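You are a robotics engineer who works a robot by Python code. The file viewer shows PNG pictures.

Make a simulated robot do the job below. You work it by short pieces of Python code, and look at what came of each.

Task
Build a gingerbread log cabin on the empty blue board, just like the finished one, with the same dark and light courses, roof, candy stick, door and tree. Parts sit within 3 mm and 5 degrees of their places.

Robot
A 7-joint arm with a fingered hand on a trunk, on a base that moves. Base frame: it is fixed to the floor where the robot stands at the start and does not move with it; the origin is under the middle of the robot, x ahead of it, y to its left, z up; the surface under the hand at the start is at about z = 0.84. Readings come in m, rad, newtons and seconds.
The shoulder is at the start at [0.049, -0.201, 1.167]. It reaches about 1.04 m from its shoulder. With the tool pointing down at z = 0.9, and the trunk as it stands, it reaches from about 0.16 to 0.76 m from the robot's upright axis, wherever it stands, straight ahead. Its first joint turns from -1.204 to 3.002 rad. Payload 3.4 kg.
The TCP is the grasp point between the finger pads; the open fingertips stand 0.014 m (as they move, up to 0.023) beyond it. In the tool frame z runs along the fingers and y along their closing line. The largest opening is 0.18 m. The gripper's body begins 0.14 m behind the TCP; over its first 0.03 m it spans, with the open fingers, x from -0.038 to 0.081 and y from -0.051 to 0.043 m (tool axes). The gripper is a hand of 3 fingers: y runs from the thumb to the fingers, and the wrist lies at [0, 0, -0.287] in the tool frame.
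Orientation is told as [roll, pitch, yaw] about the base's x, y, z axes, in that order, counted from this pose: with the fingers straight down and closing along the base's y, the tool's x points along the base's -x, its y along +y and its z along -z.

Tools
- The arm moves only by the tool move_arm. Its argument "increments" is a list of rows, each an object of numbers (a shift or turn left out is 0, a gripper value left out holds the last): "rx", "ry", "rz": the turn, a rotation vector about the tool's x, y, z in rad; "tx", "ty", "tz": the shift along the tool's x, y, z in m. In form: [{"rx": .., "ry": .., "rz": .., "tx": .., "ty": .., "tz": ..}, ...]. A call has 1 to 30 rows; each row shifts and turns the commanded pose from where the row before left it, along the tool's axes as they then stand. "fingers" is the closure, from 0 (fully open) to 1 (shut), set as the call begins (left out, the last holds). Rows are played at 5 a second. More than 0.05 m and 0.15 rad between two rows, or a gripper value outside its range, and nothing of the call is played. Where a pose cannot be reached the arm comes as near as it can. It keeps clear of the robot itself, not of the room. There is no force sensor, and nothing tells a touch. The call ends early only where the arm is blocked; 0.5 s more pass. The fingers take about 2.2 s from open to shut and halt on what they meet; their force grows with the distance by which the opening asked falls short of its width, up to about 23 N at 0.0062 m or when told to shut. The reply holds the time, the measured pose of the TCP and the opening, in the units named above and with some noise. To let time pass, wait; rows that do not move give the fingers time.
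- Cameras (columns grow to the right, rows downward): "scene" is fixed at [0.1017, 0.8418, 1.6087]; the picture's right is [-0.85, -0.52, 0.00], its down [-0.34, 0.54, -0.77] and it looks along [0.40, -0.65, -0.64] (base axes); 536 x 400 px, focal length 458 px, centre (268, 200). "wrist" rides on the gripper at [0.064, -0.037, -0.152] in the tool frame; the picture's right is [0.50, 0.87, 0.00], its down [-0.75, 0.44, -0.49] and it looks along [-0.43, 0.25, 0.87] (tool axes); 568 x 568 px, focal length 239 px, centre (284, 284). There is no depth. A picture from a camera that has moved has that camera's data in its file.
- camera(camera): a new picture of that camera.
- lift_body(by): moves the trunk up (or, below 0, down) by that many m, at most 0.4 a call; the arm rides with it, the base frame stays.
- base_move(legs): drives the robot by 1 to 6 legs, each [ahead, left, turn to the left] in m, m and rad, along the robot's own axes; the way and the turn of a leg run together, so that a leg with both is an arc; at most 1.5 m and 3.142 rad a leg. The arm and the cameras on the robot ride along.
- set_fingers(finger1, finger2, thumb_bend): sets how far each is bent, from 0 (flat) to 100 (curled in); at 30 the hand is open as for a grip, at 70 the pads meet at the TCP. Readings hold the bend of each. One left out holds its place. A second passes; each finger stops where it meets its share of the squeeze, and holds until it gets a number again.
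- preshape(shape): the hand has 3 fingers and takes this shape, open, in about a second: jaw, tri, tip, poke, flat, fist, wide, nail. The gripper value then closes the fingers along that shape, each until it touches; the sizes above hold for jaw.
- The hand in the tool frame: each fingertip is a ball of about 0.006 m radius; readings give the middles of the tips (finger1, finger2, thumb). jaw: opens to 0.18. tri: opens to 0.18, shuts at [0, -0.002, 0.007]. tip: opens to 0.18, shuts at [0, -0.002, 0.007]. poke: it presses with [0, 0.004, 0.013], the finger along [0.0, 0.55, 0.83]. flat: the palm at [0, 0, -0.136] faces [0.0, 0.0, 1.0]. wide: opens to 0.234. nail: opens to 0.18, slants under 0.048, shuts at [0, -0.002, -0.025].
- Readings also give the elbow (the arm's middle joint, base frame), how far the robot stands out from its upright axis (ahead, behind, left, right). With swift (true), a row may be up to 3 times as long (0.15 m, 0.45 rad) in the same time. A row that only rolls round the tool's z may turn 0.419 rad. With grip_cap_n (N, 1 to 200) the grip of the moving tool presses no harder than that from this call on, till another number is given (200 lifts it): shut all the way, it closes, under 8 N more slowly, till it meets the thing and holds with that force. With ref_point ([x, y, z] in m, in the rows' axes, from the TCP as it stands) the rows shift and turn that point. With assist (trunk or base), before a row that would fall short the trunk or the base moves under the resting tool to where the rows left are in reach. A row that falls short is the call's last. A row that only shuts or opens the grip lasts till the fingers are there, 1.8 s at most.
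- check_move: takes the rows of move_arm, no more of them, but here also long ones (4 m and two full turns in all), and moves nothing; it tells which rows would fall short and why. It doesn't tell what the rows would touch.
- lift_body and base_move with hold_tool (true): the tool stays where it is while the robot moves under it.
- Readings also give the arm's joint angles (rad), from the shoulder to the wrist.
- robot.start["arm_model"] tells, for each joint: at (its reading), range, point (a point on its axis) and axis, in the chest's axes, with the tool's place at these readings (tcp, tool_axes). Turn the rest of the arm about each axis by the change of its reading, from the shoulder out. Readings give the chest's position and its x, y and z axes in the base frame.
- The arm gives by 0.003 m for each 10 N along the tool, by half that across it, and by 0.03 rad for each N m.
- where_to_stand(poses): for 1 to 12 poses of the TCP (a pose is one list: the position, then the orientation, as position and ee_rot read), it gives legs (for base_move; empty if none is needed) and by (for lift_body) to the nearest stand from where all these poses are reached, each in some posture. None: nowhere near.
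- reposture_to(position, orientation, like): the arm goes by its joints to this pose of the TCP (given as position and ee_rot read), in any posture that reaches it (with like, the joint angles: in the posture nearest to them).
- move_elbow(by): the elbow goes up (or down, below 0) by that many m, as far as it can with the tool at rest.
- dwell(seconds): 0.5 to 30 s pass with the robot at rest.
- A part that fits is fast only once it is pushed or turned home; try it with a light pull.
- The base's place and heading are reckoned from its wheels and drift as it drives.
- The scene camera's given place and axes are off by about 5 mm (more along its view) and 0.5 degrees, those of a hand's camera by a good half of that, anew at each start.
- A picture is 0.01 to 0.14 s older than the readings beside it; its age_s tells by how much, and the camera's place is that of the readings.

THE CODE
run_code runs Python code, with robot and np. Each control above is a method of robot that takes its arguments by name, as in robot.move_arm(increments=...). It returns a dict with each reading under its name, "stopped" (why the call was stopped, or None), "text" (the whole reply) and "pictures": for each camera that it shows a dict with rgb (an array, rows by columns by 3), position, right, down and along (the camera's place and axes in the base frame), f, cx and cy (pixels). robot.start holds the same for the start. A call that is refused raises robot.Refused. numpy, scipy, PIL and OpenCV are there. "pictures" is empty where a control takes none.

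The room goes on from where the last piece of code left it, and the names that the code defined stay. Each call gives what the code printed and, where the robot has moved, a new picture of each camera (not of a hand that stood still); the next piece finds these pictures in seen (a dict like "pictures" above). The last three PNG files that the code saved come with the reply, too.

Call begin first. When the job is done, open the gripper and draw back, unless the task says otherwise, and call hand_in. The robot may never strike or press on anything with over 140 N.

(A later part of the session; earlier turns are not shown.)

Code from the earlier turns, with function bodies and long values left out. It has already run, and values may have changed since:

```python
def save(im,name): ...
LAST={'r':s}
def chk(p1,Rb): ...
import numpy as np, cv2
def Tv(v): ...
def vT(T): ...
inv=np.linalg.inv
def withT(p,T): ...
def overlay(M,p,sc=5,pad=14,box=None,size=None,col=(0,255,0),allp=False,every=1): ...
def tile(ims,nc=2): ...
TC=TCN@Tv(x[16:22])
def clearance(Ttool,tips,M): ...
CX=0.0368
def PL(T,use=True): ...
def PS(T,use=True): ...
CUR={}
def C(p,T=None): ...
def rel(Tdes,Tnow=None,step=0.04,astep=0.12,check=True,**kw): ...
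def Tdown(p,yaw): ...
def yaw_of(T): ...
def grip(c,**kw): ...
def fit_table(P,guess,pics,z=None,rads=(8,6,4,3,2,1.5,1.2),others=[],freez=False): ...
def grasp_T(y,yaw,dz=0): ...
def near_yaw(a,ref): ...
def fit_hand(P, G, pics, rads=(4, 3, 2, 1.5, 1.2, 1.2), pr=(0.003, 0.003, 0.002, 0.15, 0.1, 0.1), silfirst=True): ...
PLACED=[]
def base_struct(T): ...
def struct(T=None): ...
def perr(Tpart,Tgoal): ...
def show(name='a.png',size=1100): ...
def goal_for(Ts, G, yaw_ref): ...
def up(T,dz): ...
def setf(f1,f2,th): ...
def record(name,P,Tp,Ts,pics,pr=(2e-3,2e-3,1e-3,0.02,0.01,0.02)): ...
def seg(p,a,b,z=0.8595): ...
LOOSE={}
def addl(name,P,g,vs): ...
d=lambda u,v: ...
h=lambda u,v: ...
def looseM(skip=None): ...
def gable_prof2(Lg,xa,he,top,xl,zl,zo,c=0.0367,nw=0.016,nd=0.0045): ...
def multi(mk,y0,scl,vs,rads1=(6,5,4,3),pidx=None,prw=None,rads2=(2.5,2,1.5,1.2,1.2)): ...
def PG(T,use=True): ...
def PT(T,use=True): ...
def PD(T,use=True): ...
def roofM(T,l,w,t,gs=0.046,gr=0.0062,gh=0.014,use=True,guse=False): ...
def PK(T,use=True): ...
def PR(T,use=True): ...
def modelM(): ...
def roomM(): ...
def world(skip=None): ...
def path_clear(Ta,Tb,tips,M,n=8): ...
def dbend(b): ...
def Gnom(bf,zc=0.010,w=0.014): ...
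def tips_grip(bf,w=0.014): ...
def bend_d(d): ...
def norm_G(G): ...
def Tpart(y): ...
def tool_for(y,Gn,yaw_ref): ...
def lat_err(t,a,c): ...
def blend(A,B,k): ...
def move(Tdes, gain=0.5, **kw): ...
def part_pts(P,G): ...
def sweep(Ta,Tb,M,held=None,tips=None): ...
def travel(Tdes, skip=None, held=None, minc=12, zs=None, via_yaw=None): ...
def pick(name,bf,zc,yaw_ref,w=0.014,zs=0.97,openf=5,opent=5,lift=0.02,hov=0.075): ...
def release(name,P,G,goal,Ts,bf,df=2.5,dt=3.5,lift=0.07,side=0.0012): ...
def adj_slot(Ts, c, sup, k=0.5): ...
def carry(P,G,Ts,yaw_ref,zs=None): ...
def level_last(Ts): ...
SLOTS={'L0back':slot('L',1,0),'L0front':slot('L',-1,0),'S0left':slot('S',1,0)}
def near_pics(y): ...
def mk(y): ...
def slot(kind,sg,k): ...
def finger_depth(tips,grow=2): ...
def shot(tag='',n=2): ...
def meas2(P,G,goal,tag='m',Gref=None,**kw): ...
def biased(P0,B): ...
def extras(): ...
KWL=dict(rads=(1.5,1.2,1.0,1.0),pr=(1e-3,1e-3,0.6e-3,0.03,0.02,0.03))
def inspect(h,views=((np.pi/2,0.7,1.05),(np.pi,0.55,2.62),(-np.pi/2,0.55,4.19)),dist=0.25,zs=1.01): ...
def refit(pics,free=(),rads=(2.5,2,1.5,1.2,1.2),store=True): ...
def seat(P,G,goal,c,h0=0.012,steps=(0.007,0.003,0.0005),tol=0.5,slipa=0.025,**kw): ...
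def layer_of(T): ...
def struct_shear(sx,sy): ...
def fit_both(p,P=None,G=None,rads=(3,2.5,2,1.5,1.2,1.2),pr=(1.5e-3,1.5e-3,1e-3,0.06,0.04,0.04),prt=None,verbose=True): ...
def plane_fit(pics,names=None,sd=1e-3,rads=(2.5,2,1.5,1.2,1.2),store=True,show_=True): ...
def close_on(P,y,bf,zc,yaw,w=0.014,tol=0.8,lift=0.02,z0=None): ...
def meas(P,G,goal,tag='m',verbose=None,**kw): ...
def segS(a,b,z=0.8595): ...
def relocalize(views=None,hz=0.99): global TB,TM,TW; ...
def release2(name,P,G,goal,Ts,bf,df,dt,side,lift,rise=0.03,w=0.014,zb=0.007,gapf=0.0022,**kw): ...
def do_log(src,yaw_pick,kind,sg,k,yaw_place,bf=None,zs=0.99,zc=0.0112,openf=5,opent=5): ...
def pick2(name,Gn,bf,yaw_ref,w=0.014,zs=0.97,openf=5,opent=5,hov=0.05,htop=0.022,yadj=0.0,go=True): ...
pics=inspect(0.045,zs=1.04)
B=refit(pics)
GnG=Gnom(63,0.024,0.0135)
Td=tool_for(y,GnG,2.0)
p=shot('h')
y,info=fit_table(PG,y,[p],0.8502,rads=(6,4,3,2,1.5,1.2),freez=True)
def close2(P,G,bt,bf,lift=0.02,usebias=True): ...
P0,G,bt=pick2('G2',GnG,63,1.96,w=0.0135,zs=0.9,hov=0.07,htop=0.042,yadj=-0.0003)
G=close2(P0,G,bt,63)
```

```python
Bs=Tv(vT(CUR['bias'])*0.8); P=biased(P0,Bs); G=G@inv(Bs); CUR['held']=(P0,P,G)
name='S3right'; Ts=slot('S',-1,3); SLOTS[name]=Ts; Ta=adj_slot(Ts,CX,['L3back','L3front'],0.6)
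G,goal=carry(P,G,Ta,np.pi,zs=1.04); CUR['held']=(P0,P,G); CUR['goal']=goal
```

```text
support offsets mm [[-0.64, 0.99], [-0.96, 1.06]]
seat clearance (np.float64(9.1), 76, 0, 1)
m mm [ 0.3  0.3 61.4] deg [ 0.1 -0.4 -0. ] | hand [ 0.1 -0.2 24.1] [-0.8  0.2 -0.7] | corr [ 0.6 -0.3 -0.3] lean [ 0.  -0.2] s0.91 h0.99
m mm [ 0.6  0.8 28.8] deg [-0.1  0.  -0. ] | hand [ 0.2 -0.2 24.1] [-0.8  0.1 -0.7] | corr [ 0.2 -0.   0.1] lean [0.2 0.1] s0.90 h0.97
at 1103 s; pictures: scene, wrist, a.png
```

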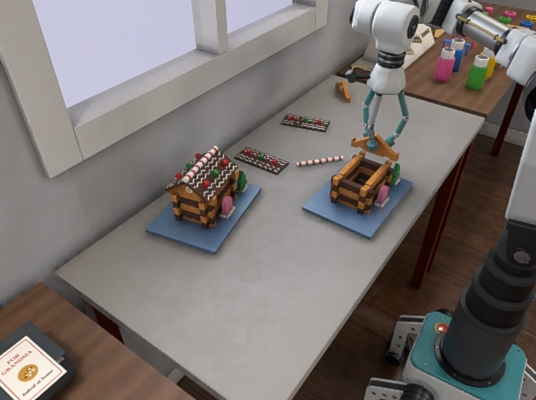

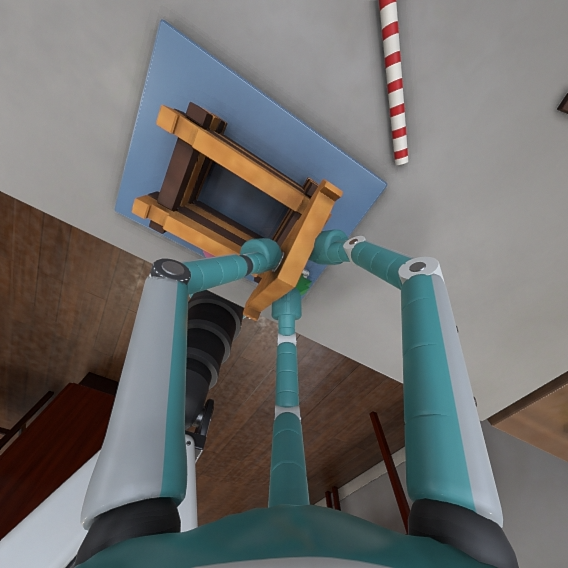

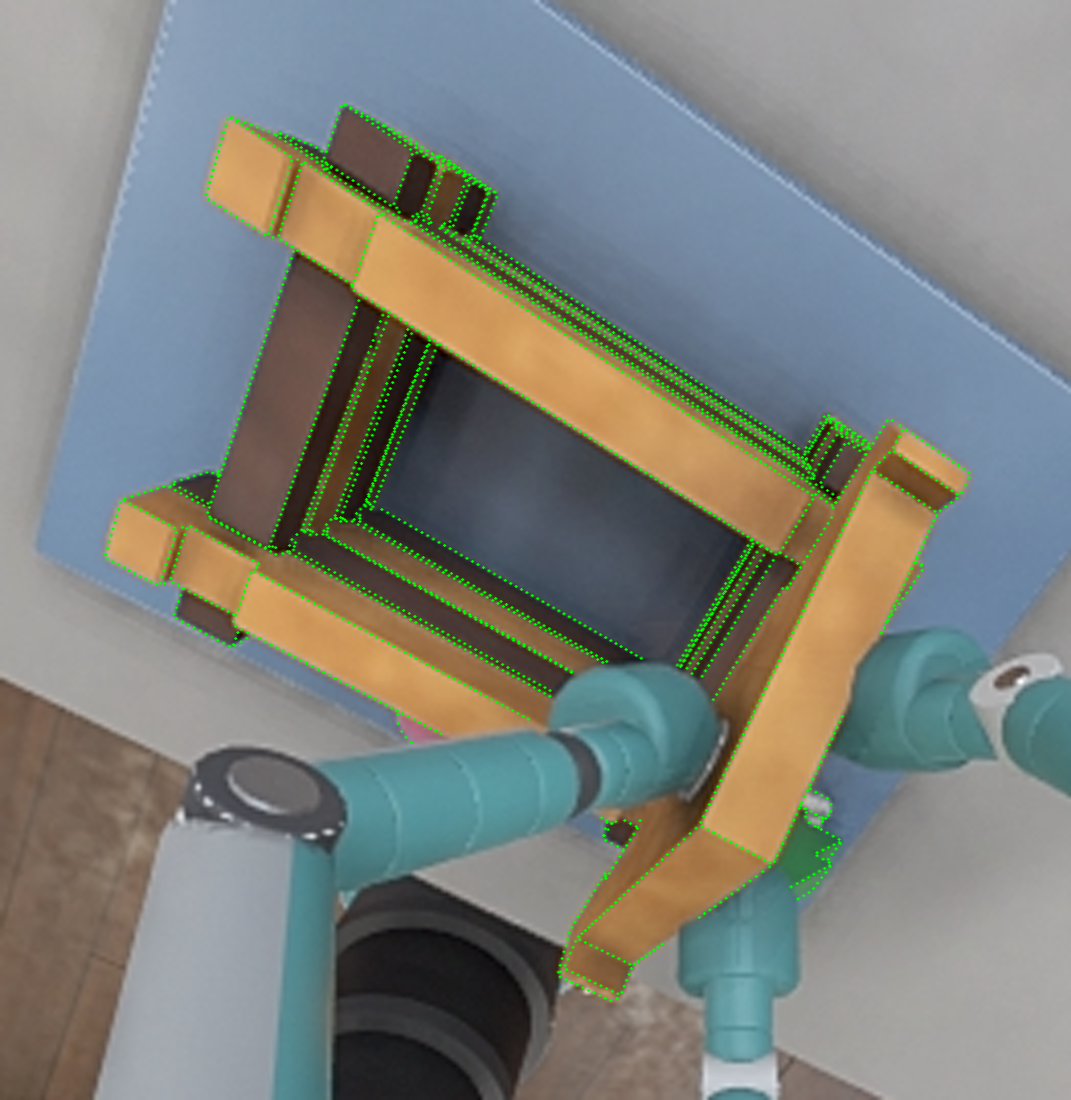

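```python
G=seat(P,G,goal,CX,**KWL); CUR['held']=(P0,P,G)
release2(name,P,G,goal,Ts,63,0,0,0,0.08,rise=0.042,w=0.0135,gapf=0.005,**KWL)
PLACED[-1]=(name,P0,PLACED[-1][2]); CUR['held']=None
plane_fit([CUR['p']],names=[n for n,_,_ in PLACED[-5:]],sd=0.5e-3,rads=(1.5,1.2,1.0,1.0),store=False); show()
```

```text
align mm [-0.  -0.7 11.4] deg [-0.   0.1 -0.1] | hand [ 0.1 -0.2 24. ] [-0.8  0.2 -0.7] | corr [ 0.2 -0.8 -0.2] lean [ 0.2 -0.1] s0.91 h0.97
align mm [-0.  -0.7 11.4] deg [-0.   0.1 -0.1] | hand [ 0.1 -0.2 24. ] [-0.8  0.2 -0.7] | corr [ 0.1 -0.8 -0.2] lean [ 0.2 -0.1] s0.91 h0.97
align mm [ 0.1  0.1 12.4] deg [-0.1  0.2 -0.1] | hand [ 0.1 -0.2 24. ] [-0.8  0.2 -0.7] | corr [-0.3  0.4  0.1] lean [0.3 0.1] s0.92 h0.97
down7 mm [-0.3 -0.1  7.3] deg [-0.1  0.1 -0.1] | hand [ 0.1 -0.2 24. ] [-0.8  0.2 -0.7] | corr [-0.3 -0.4 -0.4] lean [ 0.2 -0. ] s0.90 h0.97
down3 mm [-0.2 -0.2  3.1] deg [ 0.3  0.  -0. ] | hand [ 0.2 -0.3 24.1] [-0.4  0.1 -0.7] | corr [ 0.5 -0.  -0.1] lean [ 0.1 -0.2] s0.88 h0.96
down0 mm [-0.1 -0.1 -0.1] deg [-0.  -0.2  0. ] | hand [ 0.2 -0.2 24.1] [-0.8 -0.2 -0.7] | corr [ 0.3 -0.9 -0.4] lean [ 0.2 -0.4] s0.88 h0.97
setf [56.0, 56.0, 64.0] [[33.0, 18.5, 8.3], [-32.1, 18.9, 7.3], [0.0, -20.1, 7.9]] w 0.036 None
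released mm [-0.2 -0.3 -0.1] deg [ 0.  -0.3 -0. ] | hand [ 0.1 -0.  24.2] [-0.7 -0.3 -0.8] | corr [ 0.3 -0.8 -0.6] lean [ 0.1 -0.3] s0.89 h0.97
gaps fingers 5.7 thumb 7.1 side 0.0
at release [-0.7  0.3 -0.1] [ 0.  -0.3 -0.1]
S2left[0.4 0.9] S2right[-0.2  1. ] L3back[-0.5  0.4] L3front[-0.5  0.6] S3right[-0.8  0.5] corr [ 0.5 -0.2 -0.6] inl 0.87
at 1116 s; pictures: scene, wrist, a.png
```

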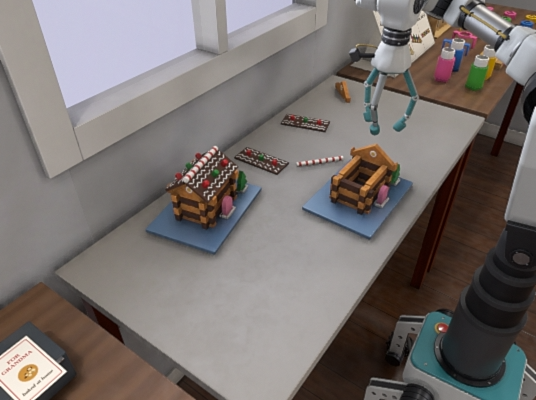

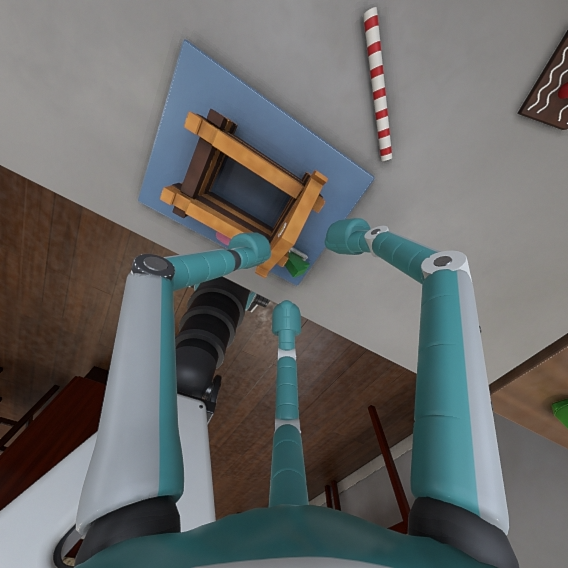

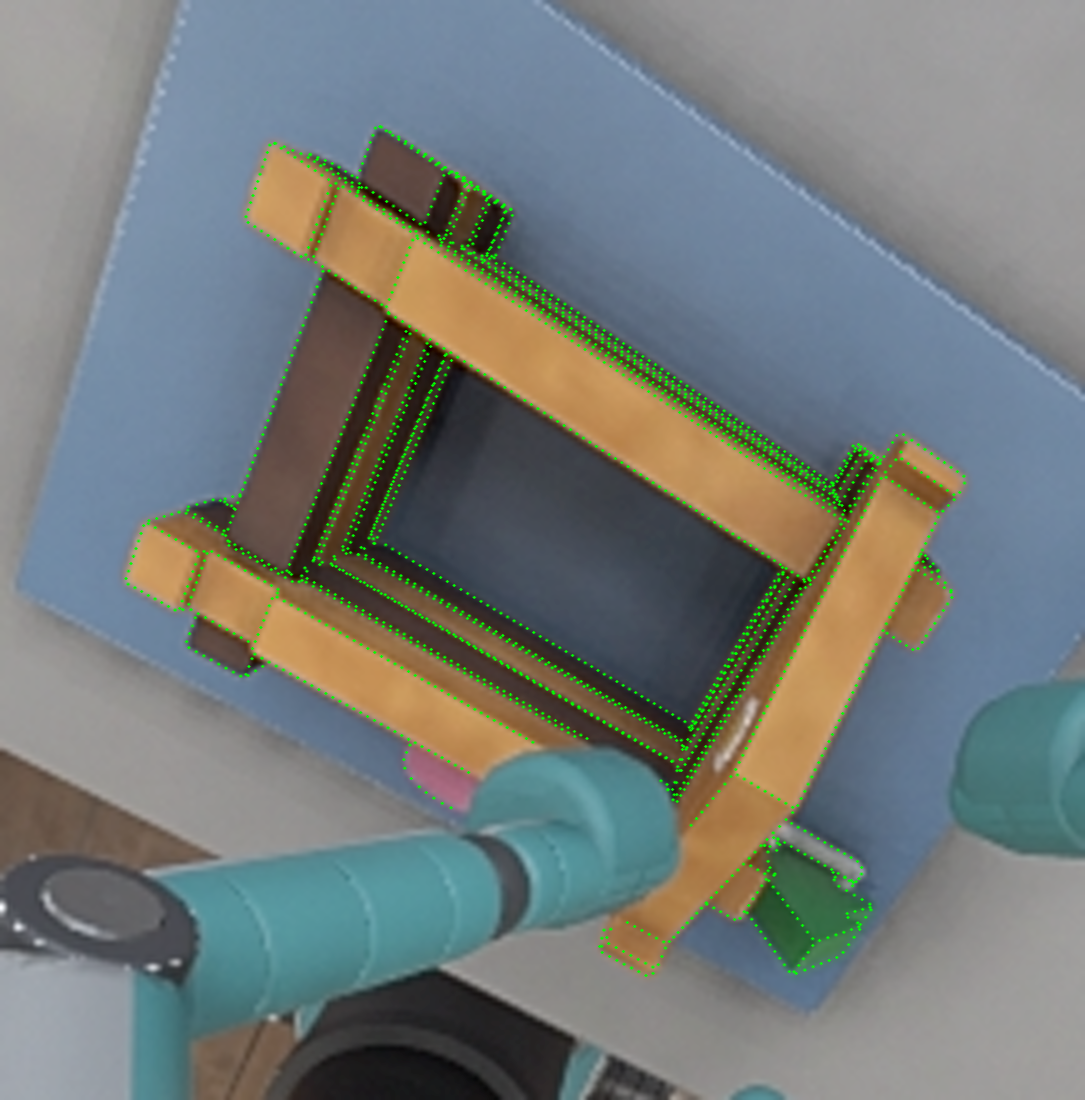

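```python
y=LOOSE['G1'][1]
for yr in(2.34,5.49,-0.8):
    Td=tool_for(y,GnG,yr); print(yaw_of(Td),sweep(up(Td,0.1),Td,world('G1')))
Td=tool_for(y,GnG,2.34)
setf(57,57,62)
Th=up(Td,0.12); Th[0,3]-=0.04; Th[1,3]+=0.04
travel(Th,zs=1.04)
p=shot('h'); y,info=fit_table(PG,y,[p],0.8502,rads=(6,4,3,2,1.5,1.2),freez=True)
save(overlay(PG(Tpart(y)),C(p),size=900,pad=60),'a.png')
if info['inl']>0.75: LOOSE['G1']=(PG,np.r_[y[:3],0.8502])
print(chk(Td[:3,3],Td[:3,:3]))
```

```text
2.340748353613435 (7.7, 79)
5.482341007203228 (27.0, 79)
5.482341007203228 (27.0, 79)
setf [56.0, 56.0, 62.0] [[33.0, 18.5, 8.3], [-33.1, 18.2, 7.3], [0.1, -24.0, 8.7]] w 0.0391 None
table fit [ 0.6808 -0.5789 -0.8024  0.8494] n 198 med 0.10 inl 0.88
every row is in reach
fingertips at the last pose, as now bent (base frame): [[0.689, -0.618, 0.867], [0.643, -0.57, 0.868], [0.697, -0.564, 0.867]]
at 1124 s; pictures: scene, wrist, a.png
```

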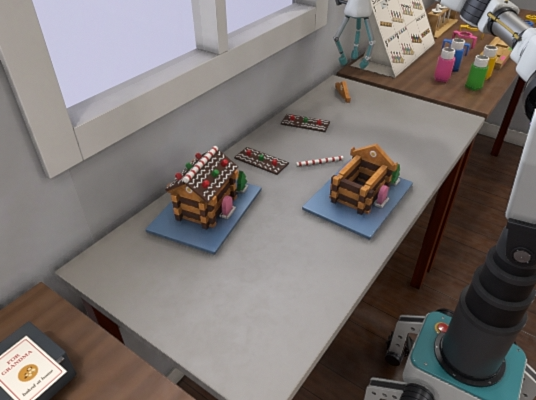

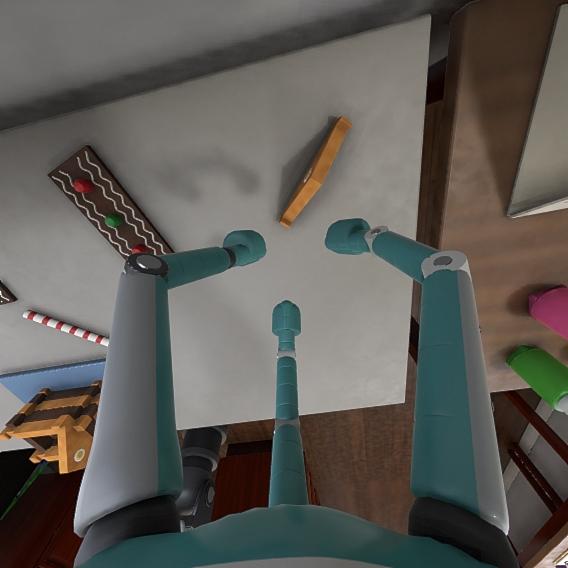

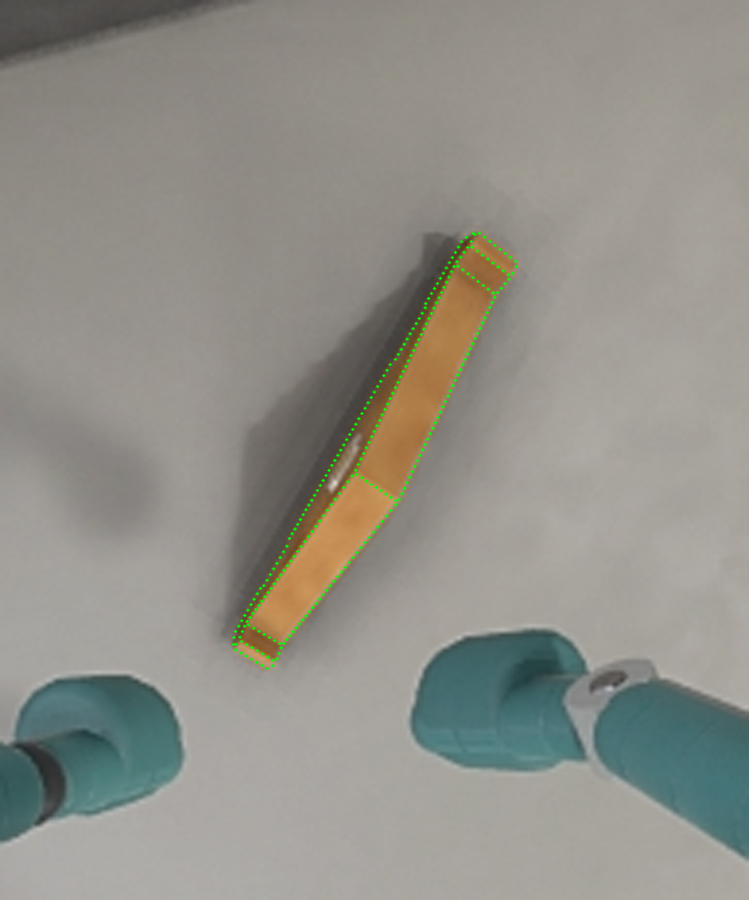

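```python
def travel(Tdes,skip=None,held=None,minc=12,zs=None,via_yaw=None):
    M=world(skip); Ta=CUR['T']; zs=max(zs or 0,Ta[2,3],Tdes[2,3])
    A=Ta.copy(); A[2,3]=zs; B=Tdes.copy(); B[2,3]=zs
    wr=lambda a:(a+np.pi)%(2*np.pi)-np.pi
    ya=CUR.get('yaw',yaw_of(Ta)); ya=ya+wr(yaw_of(Ta)-ya)
    yb=yaw_of(Tdes) if via_yaw is None else via_yaw
    if via_yaw is None and abs(wr(yb-ya))<1.0: yb=ya+wr(yb-ya)
    legs=[A]
    if abs(yb-ya)>2.8: legs.append(Tdown((A[:3,3]+B[:3,3])/2,(ya+yb)/2))
    legs+=[B,Tdes]; Tc=Ta
    for L in legs:
        c=sweep(Tc,L,M,held)
        if c[0]<minc: raise RuntimeError('path clearance %s'%(c,))
        Tc=L
    for L in legs:
        v=vT(inv(CUR['T'])@L)
        if np.linalg.norm(v[:3])>0.001 or np.linalg.norm(v[3:])>0.01: move(L,step=0.035)
    CUR['yaw']=yb
print(LAST['r']['text'])
travel(Tdown([0.62,-0.52,1.0],-0.8),via_yaw=-0.8); print(LAST['r']['text'])
P0,G,bt=pick2('G1',GnG,63,-0.8,w=0.0135,zs=0.9,hov=0.08,htop=0.042,yadj=-0.0003)
G=close2(P0,G,bt,63); del LOOSE['G1']
```

```text
clock: 1123.7
position: [0.6434, -0.5367, 0.9962]
ee_rot: [0.001, 0.002, 2.347]
width: 0.0391
shape: fingers
bend: [56.0, 56.0, 62.0]
fingertips: [[0.033, 0.0185, 0.0083], [-0.0331, 0.0182, 0.0073], [0.0001, -0.024, 0.0087]]
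joint angles: [1.777, 0.967, -1.421, 1.028, -1.649, 1.812, -0.716]
elbow: [0.2938, -0.586, 1.2044]
joints allow a turn about the tool's z of: [3.665, -2.269]
trunk travel left (down, up): [-0.28, 0.263]
robot x, y, heading: [0.0016, -0.0883, 0.005]
stands out: [0.734, 0.267, 0.253, 0.587]
chest position: [0.0338, -0.0948, 1.174]
chest axes: [[0.9956, 0.0065, -0.0937], [-0.0059, 1.0, 0.0058], [0.0937, -0.0052, 0.9956]]
clock: 1131.0
position: [0.6202, -0.5189, 1.0018]
ee_rot: [0.003, -0.003, -0.799]
width: 0.0391
shape: fingers
bend: [56.0, 56.0, 62.0]
fingertips: [[0.033, 0.0185, 0.0083], [-0.0331, 0.0182, 0.0073], [0.0001, -0.024, 0.0087]]
joint angles: [1.752, 1.014, -1.358, 1.164, -1.649, 1.847, 2.517]
elbow: [0.2821, -0.5933, 1.1966]
joints allow a turn about the tool's z of: [0.524, -5.411]
trunk travel left (down, up): [-0.28, 0.263]
robot x, y, heading: [0.0016, -0.0883, 0.005]
stands out: [0.693, 0.267, 0.253, 0.591]
chest position: [0.0342, -0.0956, 1.1718]
chest axes: [[0.9954, 0.0065, -0.096], [-0.006, 1.0, 0.0057], [0.096, -0.0051, 0.9954]]
setf [57.0, 57.0, 62.0] [[30.5, 18.3, 7.6], [-30.8, 18.1, 6.8], [0.1, -24.0, 8.7]] w 0.0376 None
G1 yaw 5.48 approach clearance (27.5, 79)
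table fit [ 0.6807 -0.5786 -0.8012  0.8502] n 202 med 0.11 inl 0.95
table fit [ 0.6805 -0.5784 -0.8025  0.8497] n 251 med 0.11 inl 0.97
table fit [ 0.6799 -0.5782 -0.8015  0.8497] n 306 med 0.11 inl 0.97
  err [-1.   0.1 -0.8 -1.9 -1.7  1.1]
table fit [ 0.6803 -0.5783 -0.8025  0.8508] n 309 med 0.13 inl 0.97
  err [ 0.3  0.4  0.5 -2.2 -2.   0.6]
in hand mm [-0.23 -1.48 23.5 ] deg [-0.09  0.04  0.05] n 414 med 0.12 inl 0.97 sd [0.1  0.1  0.3  3.08 4.83 1.87]
  bias [ 0.  -0.1  0.  -3.9  2.7  0.3]
setf [62.0, 62.0, 65.0] [[20.9, 12.5, 8.5], [-21.3, 12.5, 6.4], [-0.2, -19.1, 8.1]] w 0.0224 None
setf [63.0, 63.0, 66.0] [[19.8, 11.2, 8.4], [-19.9, 11.0, 6.9], [-1.3, -14.9, 6.5]] w 0.018 None
setf [63.0, 63.0, 69.0] [[19.1, 12.5, 6.8], [-19.2, 12.3, 7.7], [0.1, -11.0, 8.7]] w 0.0148 None
in hand mm [-0.52  0.58 23.53] deg [-1.21  0.1   0.4 ] n 369 med 0.12 inl 0.98 sd [0.11 0.11 0.33 3.3  5.21 1.99]
in hand mm [-0.53  0.93 23.63] deg [-2.57  0.21  0.24] n 365 med 0.17 inl 0.95 sd [0.11 0.1  0.34 3.29 5.26 1.86]
at 1144 s; pictures: scene, wrist, a.png
```

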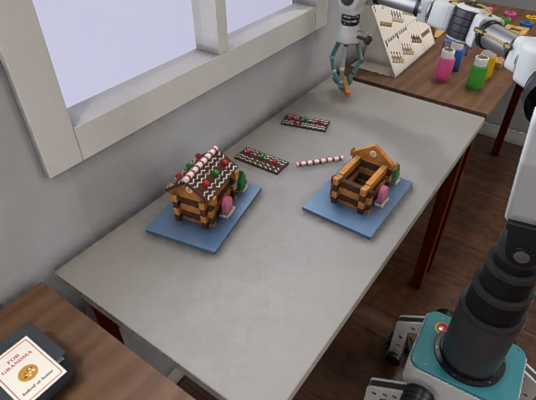

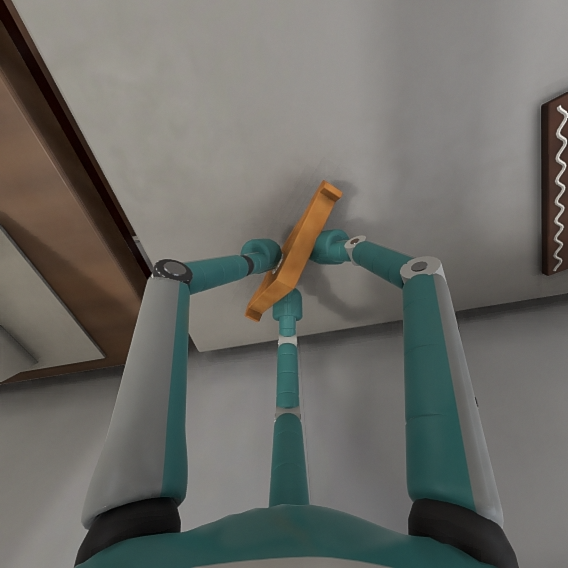

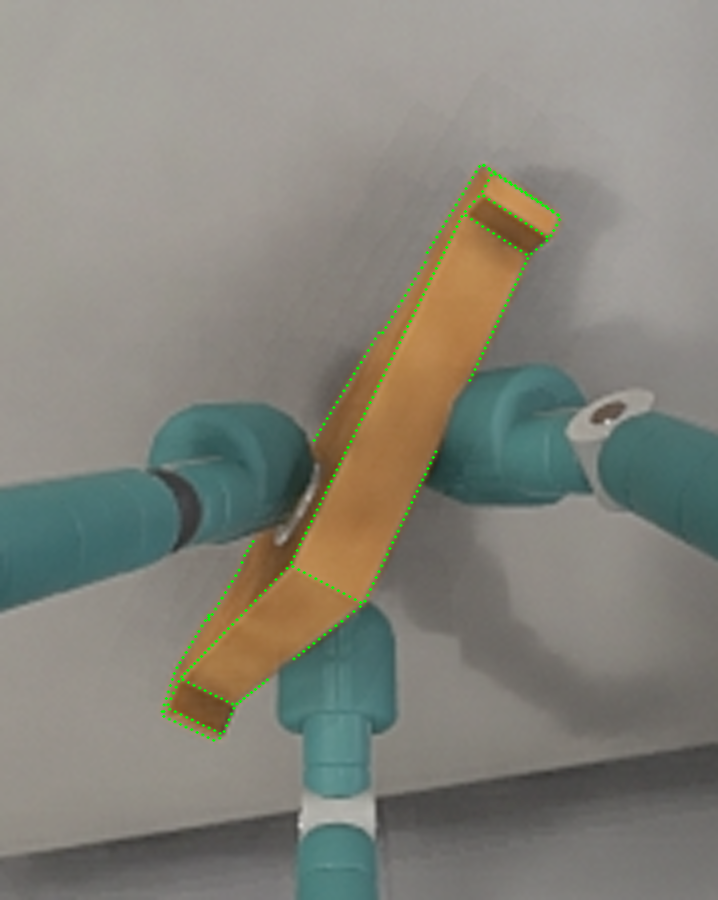

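```python
Bs=Tv(vT(CUR['bias'])*0.8); P=biased(P0,Bs); G=G@inv(Bs); CUR['held']=(P0,P,G)
name='S3left'; Ts=slot('S',1,3); SLOTS[name]=Ts; Ta=adj_slot(Ts,CX,['L3back','L3front'],0.6)
travel(Tdown([0.60,-0.45,1.05],-0.3),held=part_pts(P,G),via_yaw=-0.3)
goal=goal_for(Ta,G,0.0); Tt=goal@inv(G); print(yaw_of(Tt)); print(chk(up(Tt,0.08)[:3,3],Tt[:3,:3])); print(chk(Tt[:3,3],Tt[:3,:3])); print(LAST['r']['text'])
```

```text
support offsets mm [[-0.27, 0.98], [-0.37, 1.06]]
6.212298770993443
every row is in reach
fingertips at the last pose, as now bent (base frame): [[0.386, -0.002, 1.03], [0.424, -0.004, 1.03], [0.403, -0.026, 1.03]]
every row is in reach
fingertips at the last pose, as now bent (base frame): [[0.386, -0.002, 0.95], [0.424, -0.004, 0.95], [0.403, -0.026, 0.95]]
clock: 1147.3
position: [0.5975, -0.4468, 1.0501]
ee_rot: [0.001, 0.0, -0.297]
width: 0.0147
shape: fingers
bend: [63.0, 63.0, 69.0]
fingertips: [[0.0191, 0.0125, 0.0068], [-0.0192, 0.0123, 0.0077], [0.0001, -0.011, 0.0087]]
joint angles: [1.88, 0.972, -1.435, 1.302, -1.541, 1.904, 2.213]
elbow: [0.2906, -0.5886, 1.2234]
joints allow a turn about the tool's z of: [0.698, -5.061]
trunk travel left (down, up): [-0.28, 0.263]
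robot x, y, heading: [0.0015, -0.0883, 0.005]
stands out: [0.666, 0.267, 0.253, 0.579]
chest position: [0.0341, -0.0938, 1.1696]
chest axes: [[0.9952, 0.0064, -0.0972], [-0.0059, 1.0, 0.0053], [0.0973, -0.0047, 0.9952]]
at 1147 s; pictures: scene, wrist
```

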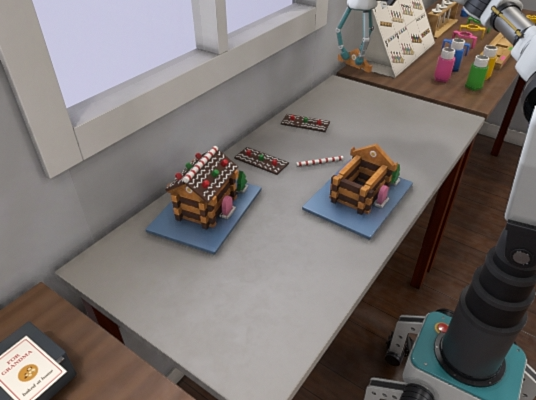

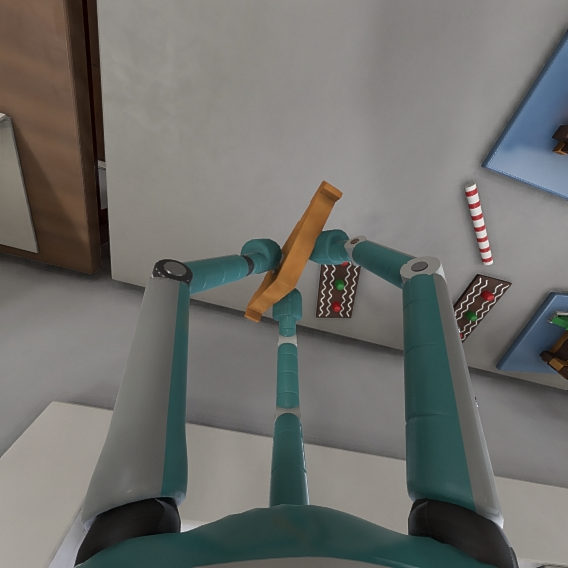

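```python
p=shot('l'); G,info=fit_hand(P,G,[p],rads=(2.5,2,1.5,1.2,1.2),pr=(1.5e-3,1.5e-3,0.7e-3,0.05,0.05,0.05))
G,goal=carry(P,G,Ta,0.0,zs=1.05); CUR['held']=(P0,P,G); CUR['goal']=goal; print(LAST['r']['text'])
```

```text
in hand mm [-0.66  1.09 23.85] deg [-2.41  0.37  0.11] n 365 med 0.10 inl 0.97 sd [0.11 0.09 0.34 3.03 5.63 1.78]
seat clearance (np.float64(8.2), 75, 1, 39)
m mm [-1.8  3.  59.1] deg [-0.3 -0.   0.1] | hand [-0.9  1.2 23.8] [-2.7  0.5  0.1] | corr [-0.9 -0.2 -0.5] lean [-0.6  0.4] s0.89 h0.98
m mm [ 1.3 -1.2 29.2] deg [0.2 0.1 0. ] | hand [-0.8  1.2 23.7] [-2.7  0.5  0.1] | corr [-0.2  0.4 -0.3] lean [-0.6  0.4] s0.86 h0.96
clock: 1155.6
position: [0.4006, -0.0108, 0.9868]
ee_rot: [-0.05, 0.005, -0.068]
width: 0.0146
shape: fingers
bend: [63.0, 63.0, 69.0]
fingertips: [[0.0191, 0.0125, 0.0068], [-0.0192, 0.0123, 0.0077], [0.0001, -0.011, 0.0087]]
joint angles: [2.269, 0.202, -1.974, 1.801, -1.021, 1.278, 3.023]
elbow: [0.3723, -0.3328, 1.3792]
joints allow a turn about the tool's z of: [0.524, -6.109]
trunk travel left (down, up): [-0.28, 0.263]
robot x, y, heading: [0.0016, -0.0883, 0.005]
stands out: [0.511, 0.266, 0.253, 0.319]
chest position: [0.0337, -0.089, 1.1737]
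chest axes: [[0.9955, 0.0061, -0.0941], [-0.006, 1.0, 0.0021], [0.0941, -0.0015, 0.9956]]
at 1156 s; pictures: scene, wrist, a.png
```

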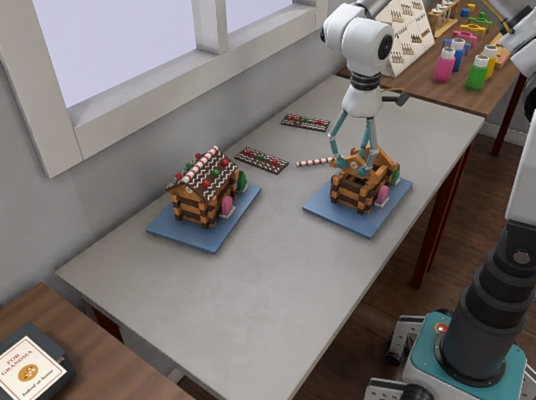

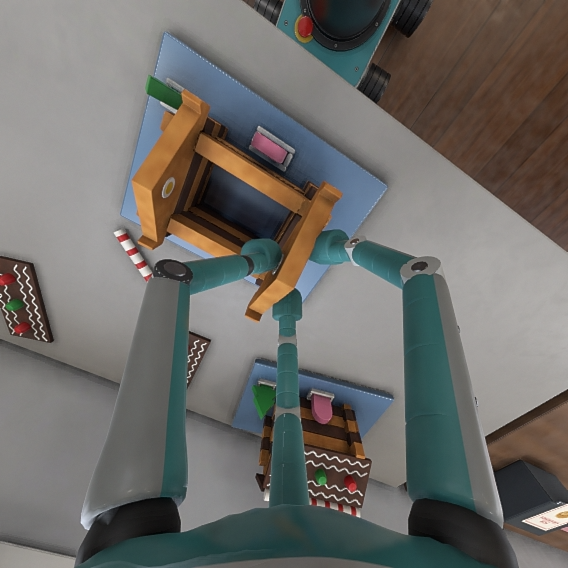

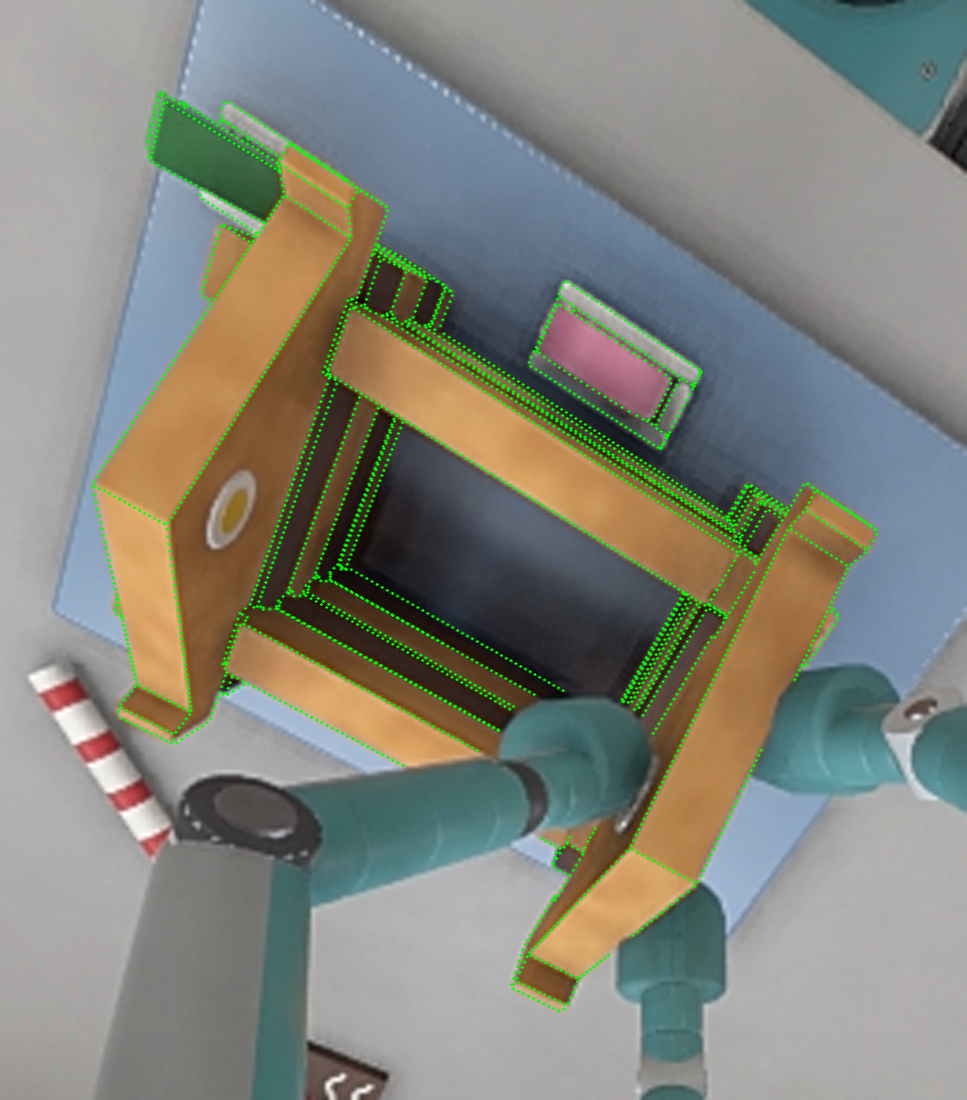

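```python
G=seat(P,G,goal,CX,**KWL); CUR['held']=(P0,P,G)
release2(name,P,G,goal,Ts,63,0,0,0,0.08,rise=0.042,w=0.0135,gapf=0.005,**KWL)
PLACED[-1]=(name,P0,PLACED[-1][2]); CUR['held']=None
plane_fit([CUR['p']],names=[n for n,_,_ in PLACED[-5:]],sd=0.5e-3,rads=(1.5,1.2,1.0,1.0),store=False); show()
```

```text
align mm [-0.9 -0.7 12.4] deg [ 0.2  0.2 -0. ] | hand [-0.8  1.1 23.7] [-2.6  0.5  0.1] | corr [-0.5  0.2 -0.9] lean [-0.6  0.5] s0.85 h0.98
align mm [-0.2 -0.4 12.6] deg [-0.3 -0.2  0. ] | hand [-0.8  1.1 23.7] [-2.6  0.5  0.1] | corr [-0.4 -0.3 -0.9] lean [-0.6  0.3] s0.87 h0.99
down7 mm [-0.1 -0.2  6.6] deg [-0.3 -0.1 -0. ] | hand [-0.8  1.1 23.7] [-2.6  0.6  0.1] | corr [-0.2  0.4 -0.2] lean [-0.6  0.5] s0.86 h0.98
down3 mm [-0.1 -0.4  2.8] deg [ 0.1  0.1 -0. ] | hand [-0.8  1.1 23.7] [-2.6  0.6  0. ] | corr [ 0.3  0.3 -0.1] lean [-0.5  0.6] s0.86 h0.97
down0 mm [-0.2  0.3 -0. ] deg [ 0.2  0.2 -0.1] | hand [-0.8  1.1 23.6] [-2.5  0.6 -0.1] | corr [-0.3  0.5 -0.1] lean [-0.6  0.5] s0.86 h0.98
setf [57.0, 57.0, 64.0] [[32.0, 17.9, 6.9], [-32.1, 17.8, 6.2], [0.1, -17.1, 6.8]] w 0.0334 None
released mm [-0.2  0.3 -0.3] deg [ 0.3  0.6 -0.1] | hand [-0.8  1.  24. ] [-2.4  1.  -0.1] | corr [-0.3  0.5 -0. ] lean [-0.6  0.6] s0.86 h0.98
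gaps fingers 4.9 thumb 4.6 side 0.0
at release [-0.   0.3 -0.3] [-0.3 -0.6 -0.2]
S2right[-0.3  1.2] L3back[-0.6  0.8] L3front[-0.7  1.2] S3right[-1.   0.6] S3left[0.2 0.2] corr [-0.4 -0.3 -0.1] inl 0.83
at 1168 s; pictures: scene, wrist, a.png
```

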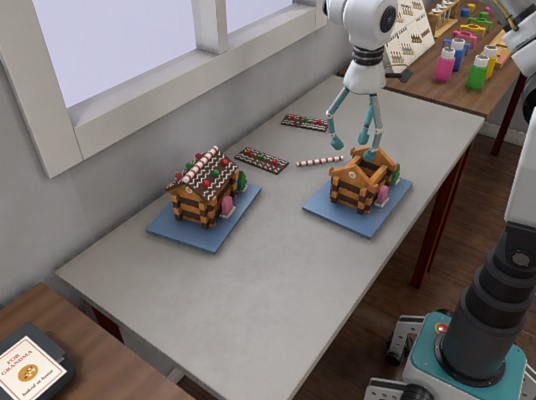

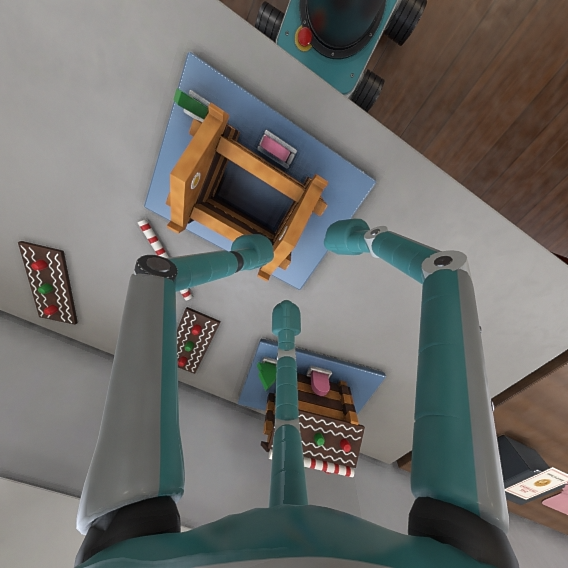

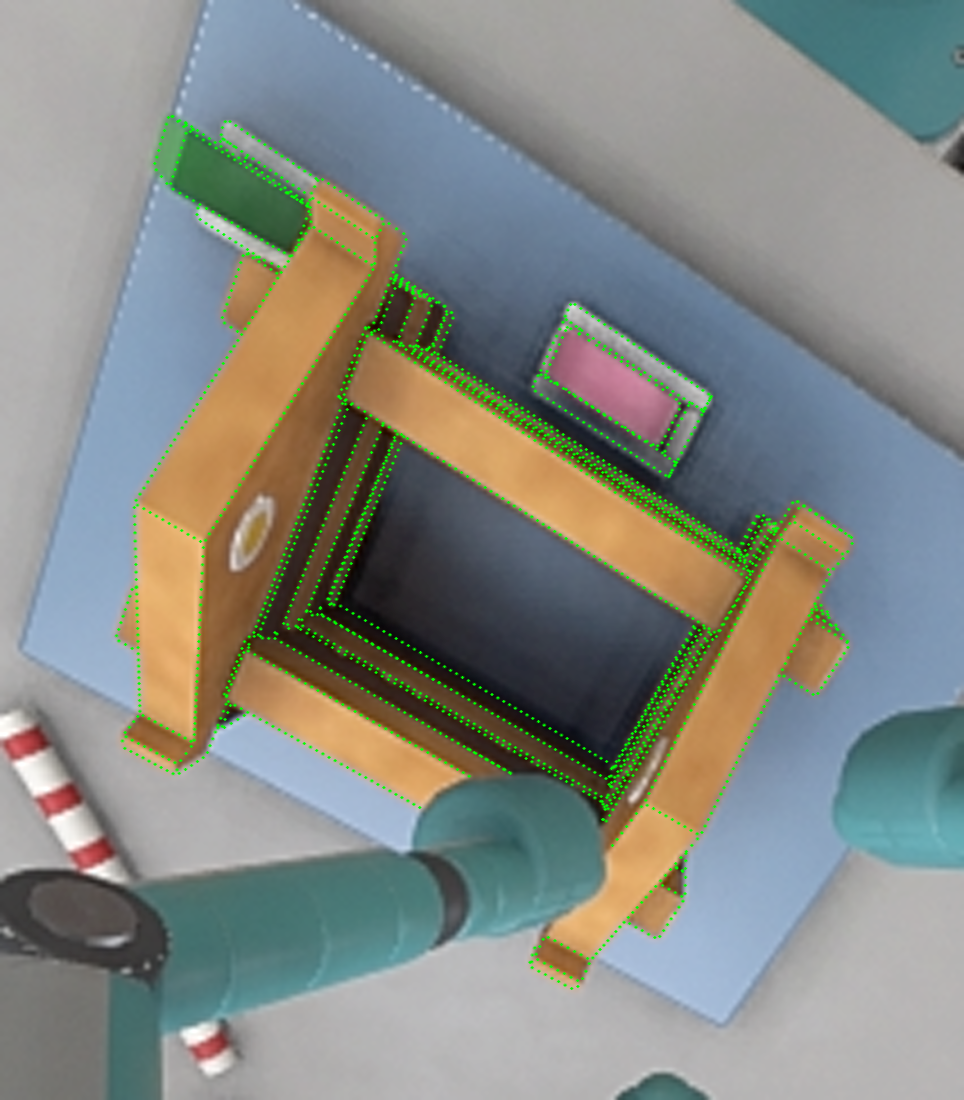

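```python
pics=inspect(0.06,zs=1.07,dist=0.27); B=refit(pics,free=('S3left','S3right')); save(tile([overlay(*b_,size=620,pad=20) for b_ in B]),'a.png')
```

```text
grip 0.0 w 0.1801 [30.0, 30.0, 29.0] [[0.0845, 0.0476, 0.0083], [-0.0834, 0.0487, 0.0085], [0.0, -0.0962, 0.0071]]
grip 0.75 w 0.0449 [60.0, 60.0, 60.0] [[0.025, 0.0142, 0.0073], [-0.0247, 0.0141, 0.0071], [-0.0003, -0.0275, 0.0072]]
fit n=8134 med=0.20 inl=0.85
L0back    mm [-0.53 -0.01 -0.29] deg [ 0.  -0.  -0.3]
L0front   mm [-0.46  0.54 -0.31] deg [-0.   -0.   -0.22]
S0left    mm [-0.34 -0.11 -0.28] deg [-0.   -0.   -0.19]
S0right   mm [-0.71  0.07 -0.24] deg [-0.    0.   -0.38]
door      mm [-0.19 -0.54  0.93] deg [-0.47 -0.64 -0.02]
tree      mm [ 0.96 -0.01  0.32] deg [-0.01 -0.32 -0.4 ]
L1back    mm [ 0.58  0.52 -0.31] deg [-0.    0.   -0.06]
L1front   mm [ 0.7   0.7  -0.28] deg [-0.   -0.   -0.15]
S1left    mm [ 0.14  0.47 -0.28] deg [ 0.    0.   -0.36]
S1right   mm [-0.35  0.72 -0.3 ] deg [-0.    0.   -0.27]
L2back    mm [ 0.81 -0.03 -0.32] deg [ 0.   -0.   -0.23]
L2front   mm [ 0.94  0.21 -0.34] deg [-0.   -0.   -0.16]
S2left    mm [ 0.14  0.99 -0.29] deg [ 0.    0.   -0.39]
S2right   mm [-0.51  1.35 -0.33] deg [-0.    0.   -0.29]
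L3back    mm [ 1.02  0.42 -0.4 ] deg [ 0.    0.   -0.49]
L3front   mm [ 1.35  0.76 -0.39] deg [-0.    0.   -0.54]
S3right   mm [-1.16  0.37 -0.82] deg [ 0.04 -0.07 -0.24]
S3left    mm [ 0.33  0.43 -0.82] deg [ 0.02 -0.15 -0.08]
at 1195 s; pictures: scene, wrist, a.png
```

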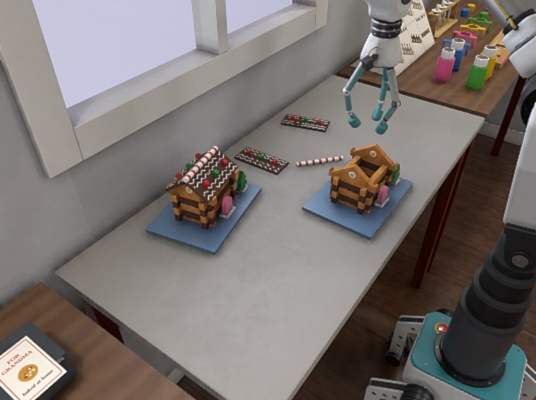

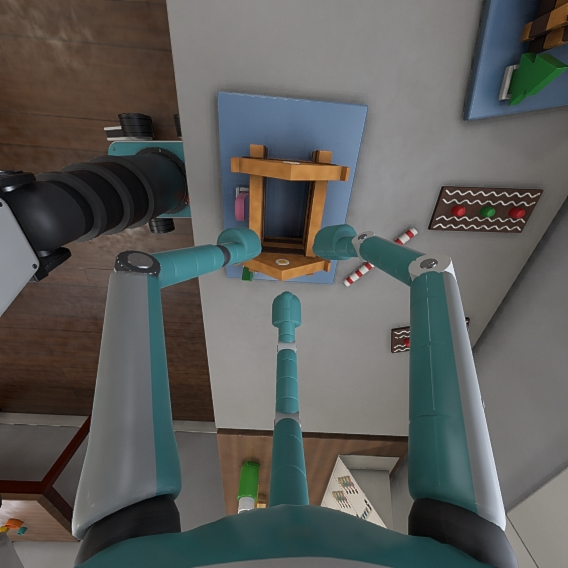

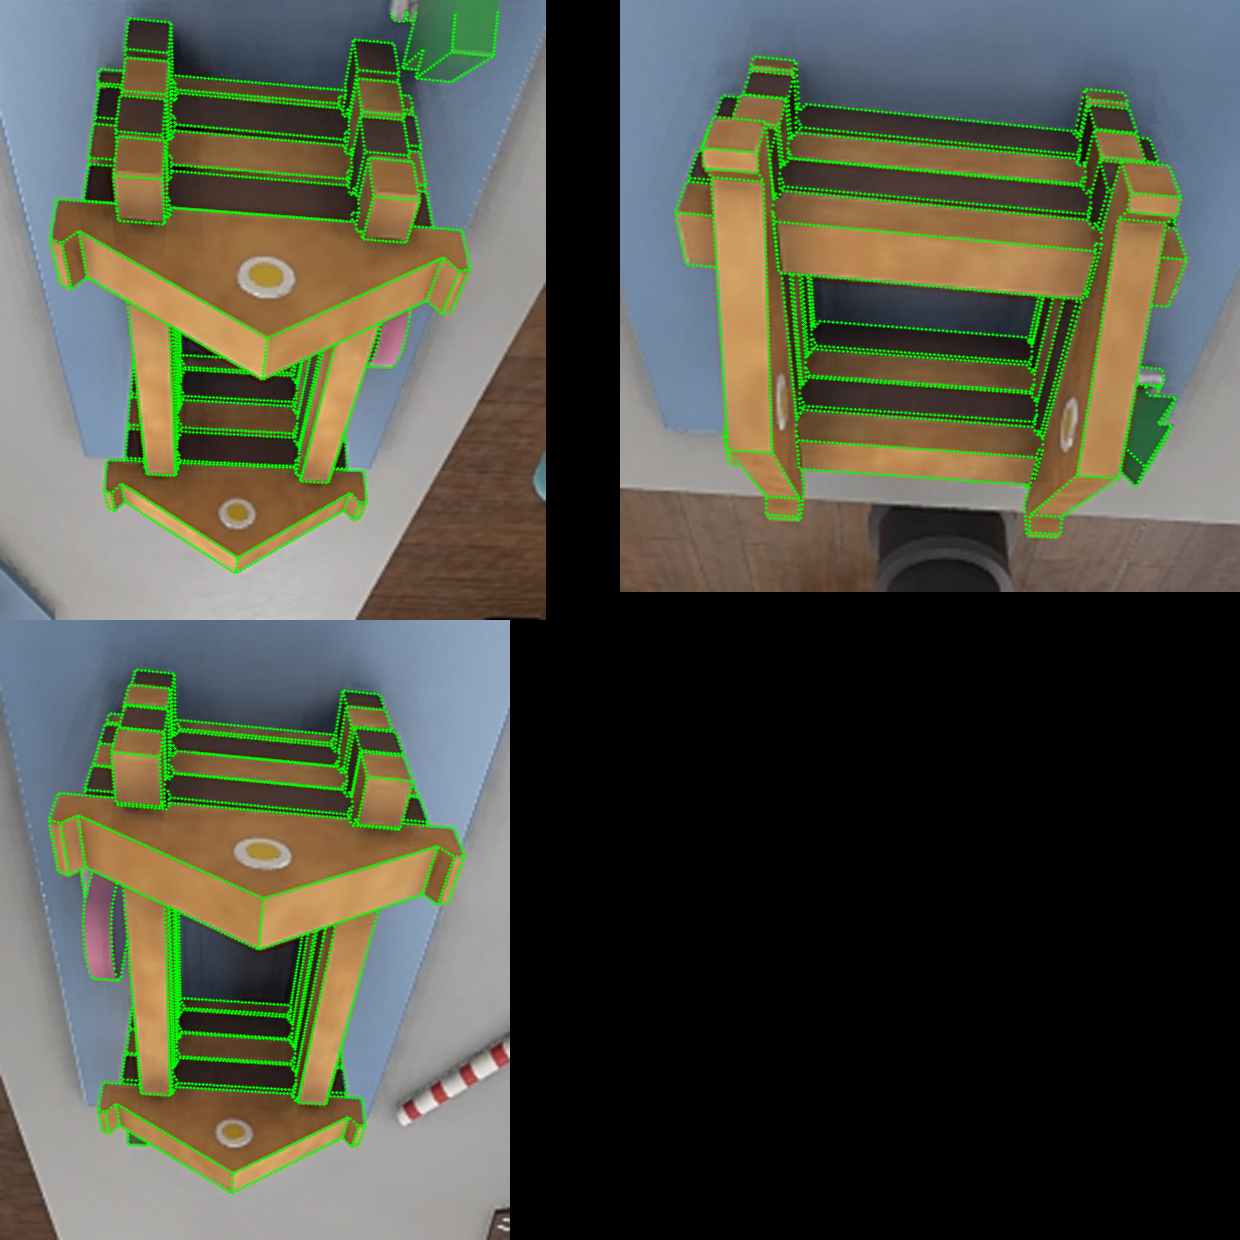

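```python
grip(0.0)
RP_={}
for nm in('R2','R1'):
    y=LOOSE[nm][1]; Th=Tdown([y[0]-0.0,y[1]+0.02,0.93],y[2])
    Th=Tdown([0.675,y[1]+0.02,0.93],0.1)
    travel(Th,zs=1.06,via_yaw=0.1,minc=10); p=shot('r'); RP_[nm]=p
    y2,info=fit_table(PR,y,[p],0.8405,rads=(6,4,3,2,1.5,1.2),freez=True)
    if info['inl']>0.7: LOOSE[nm]=(PR,np.r_[y2[:3],0.8405])
    p['fit']=y2
save(tile([overlay(PR(Tpart(p['fit'])),C(p),size=700,pad=30) for p in RP_.values()]),'a.png')
```

```text
grip 0.0 w 0.1802 [30.0, 30.0, 30.0] [[0.0843, 0.0483, 0.0076], [-0.0829, 0.0496, 0.0077], [0.0002, -0.0969, 0.0073]]
table fit [ 0.6973 -0.3306  0.2141  0.8407] n 239 med 0.10 inl 1.00
table fit [ 0.7052 -0.0751 -0.024   0.8406] n 235 med 0.10 inl 1.00
at 1213 s; pictures: scene, wrist, a.png
```

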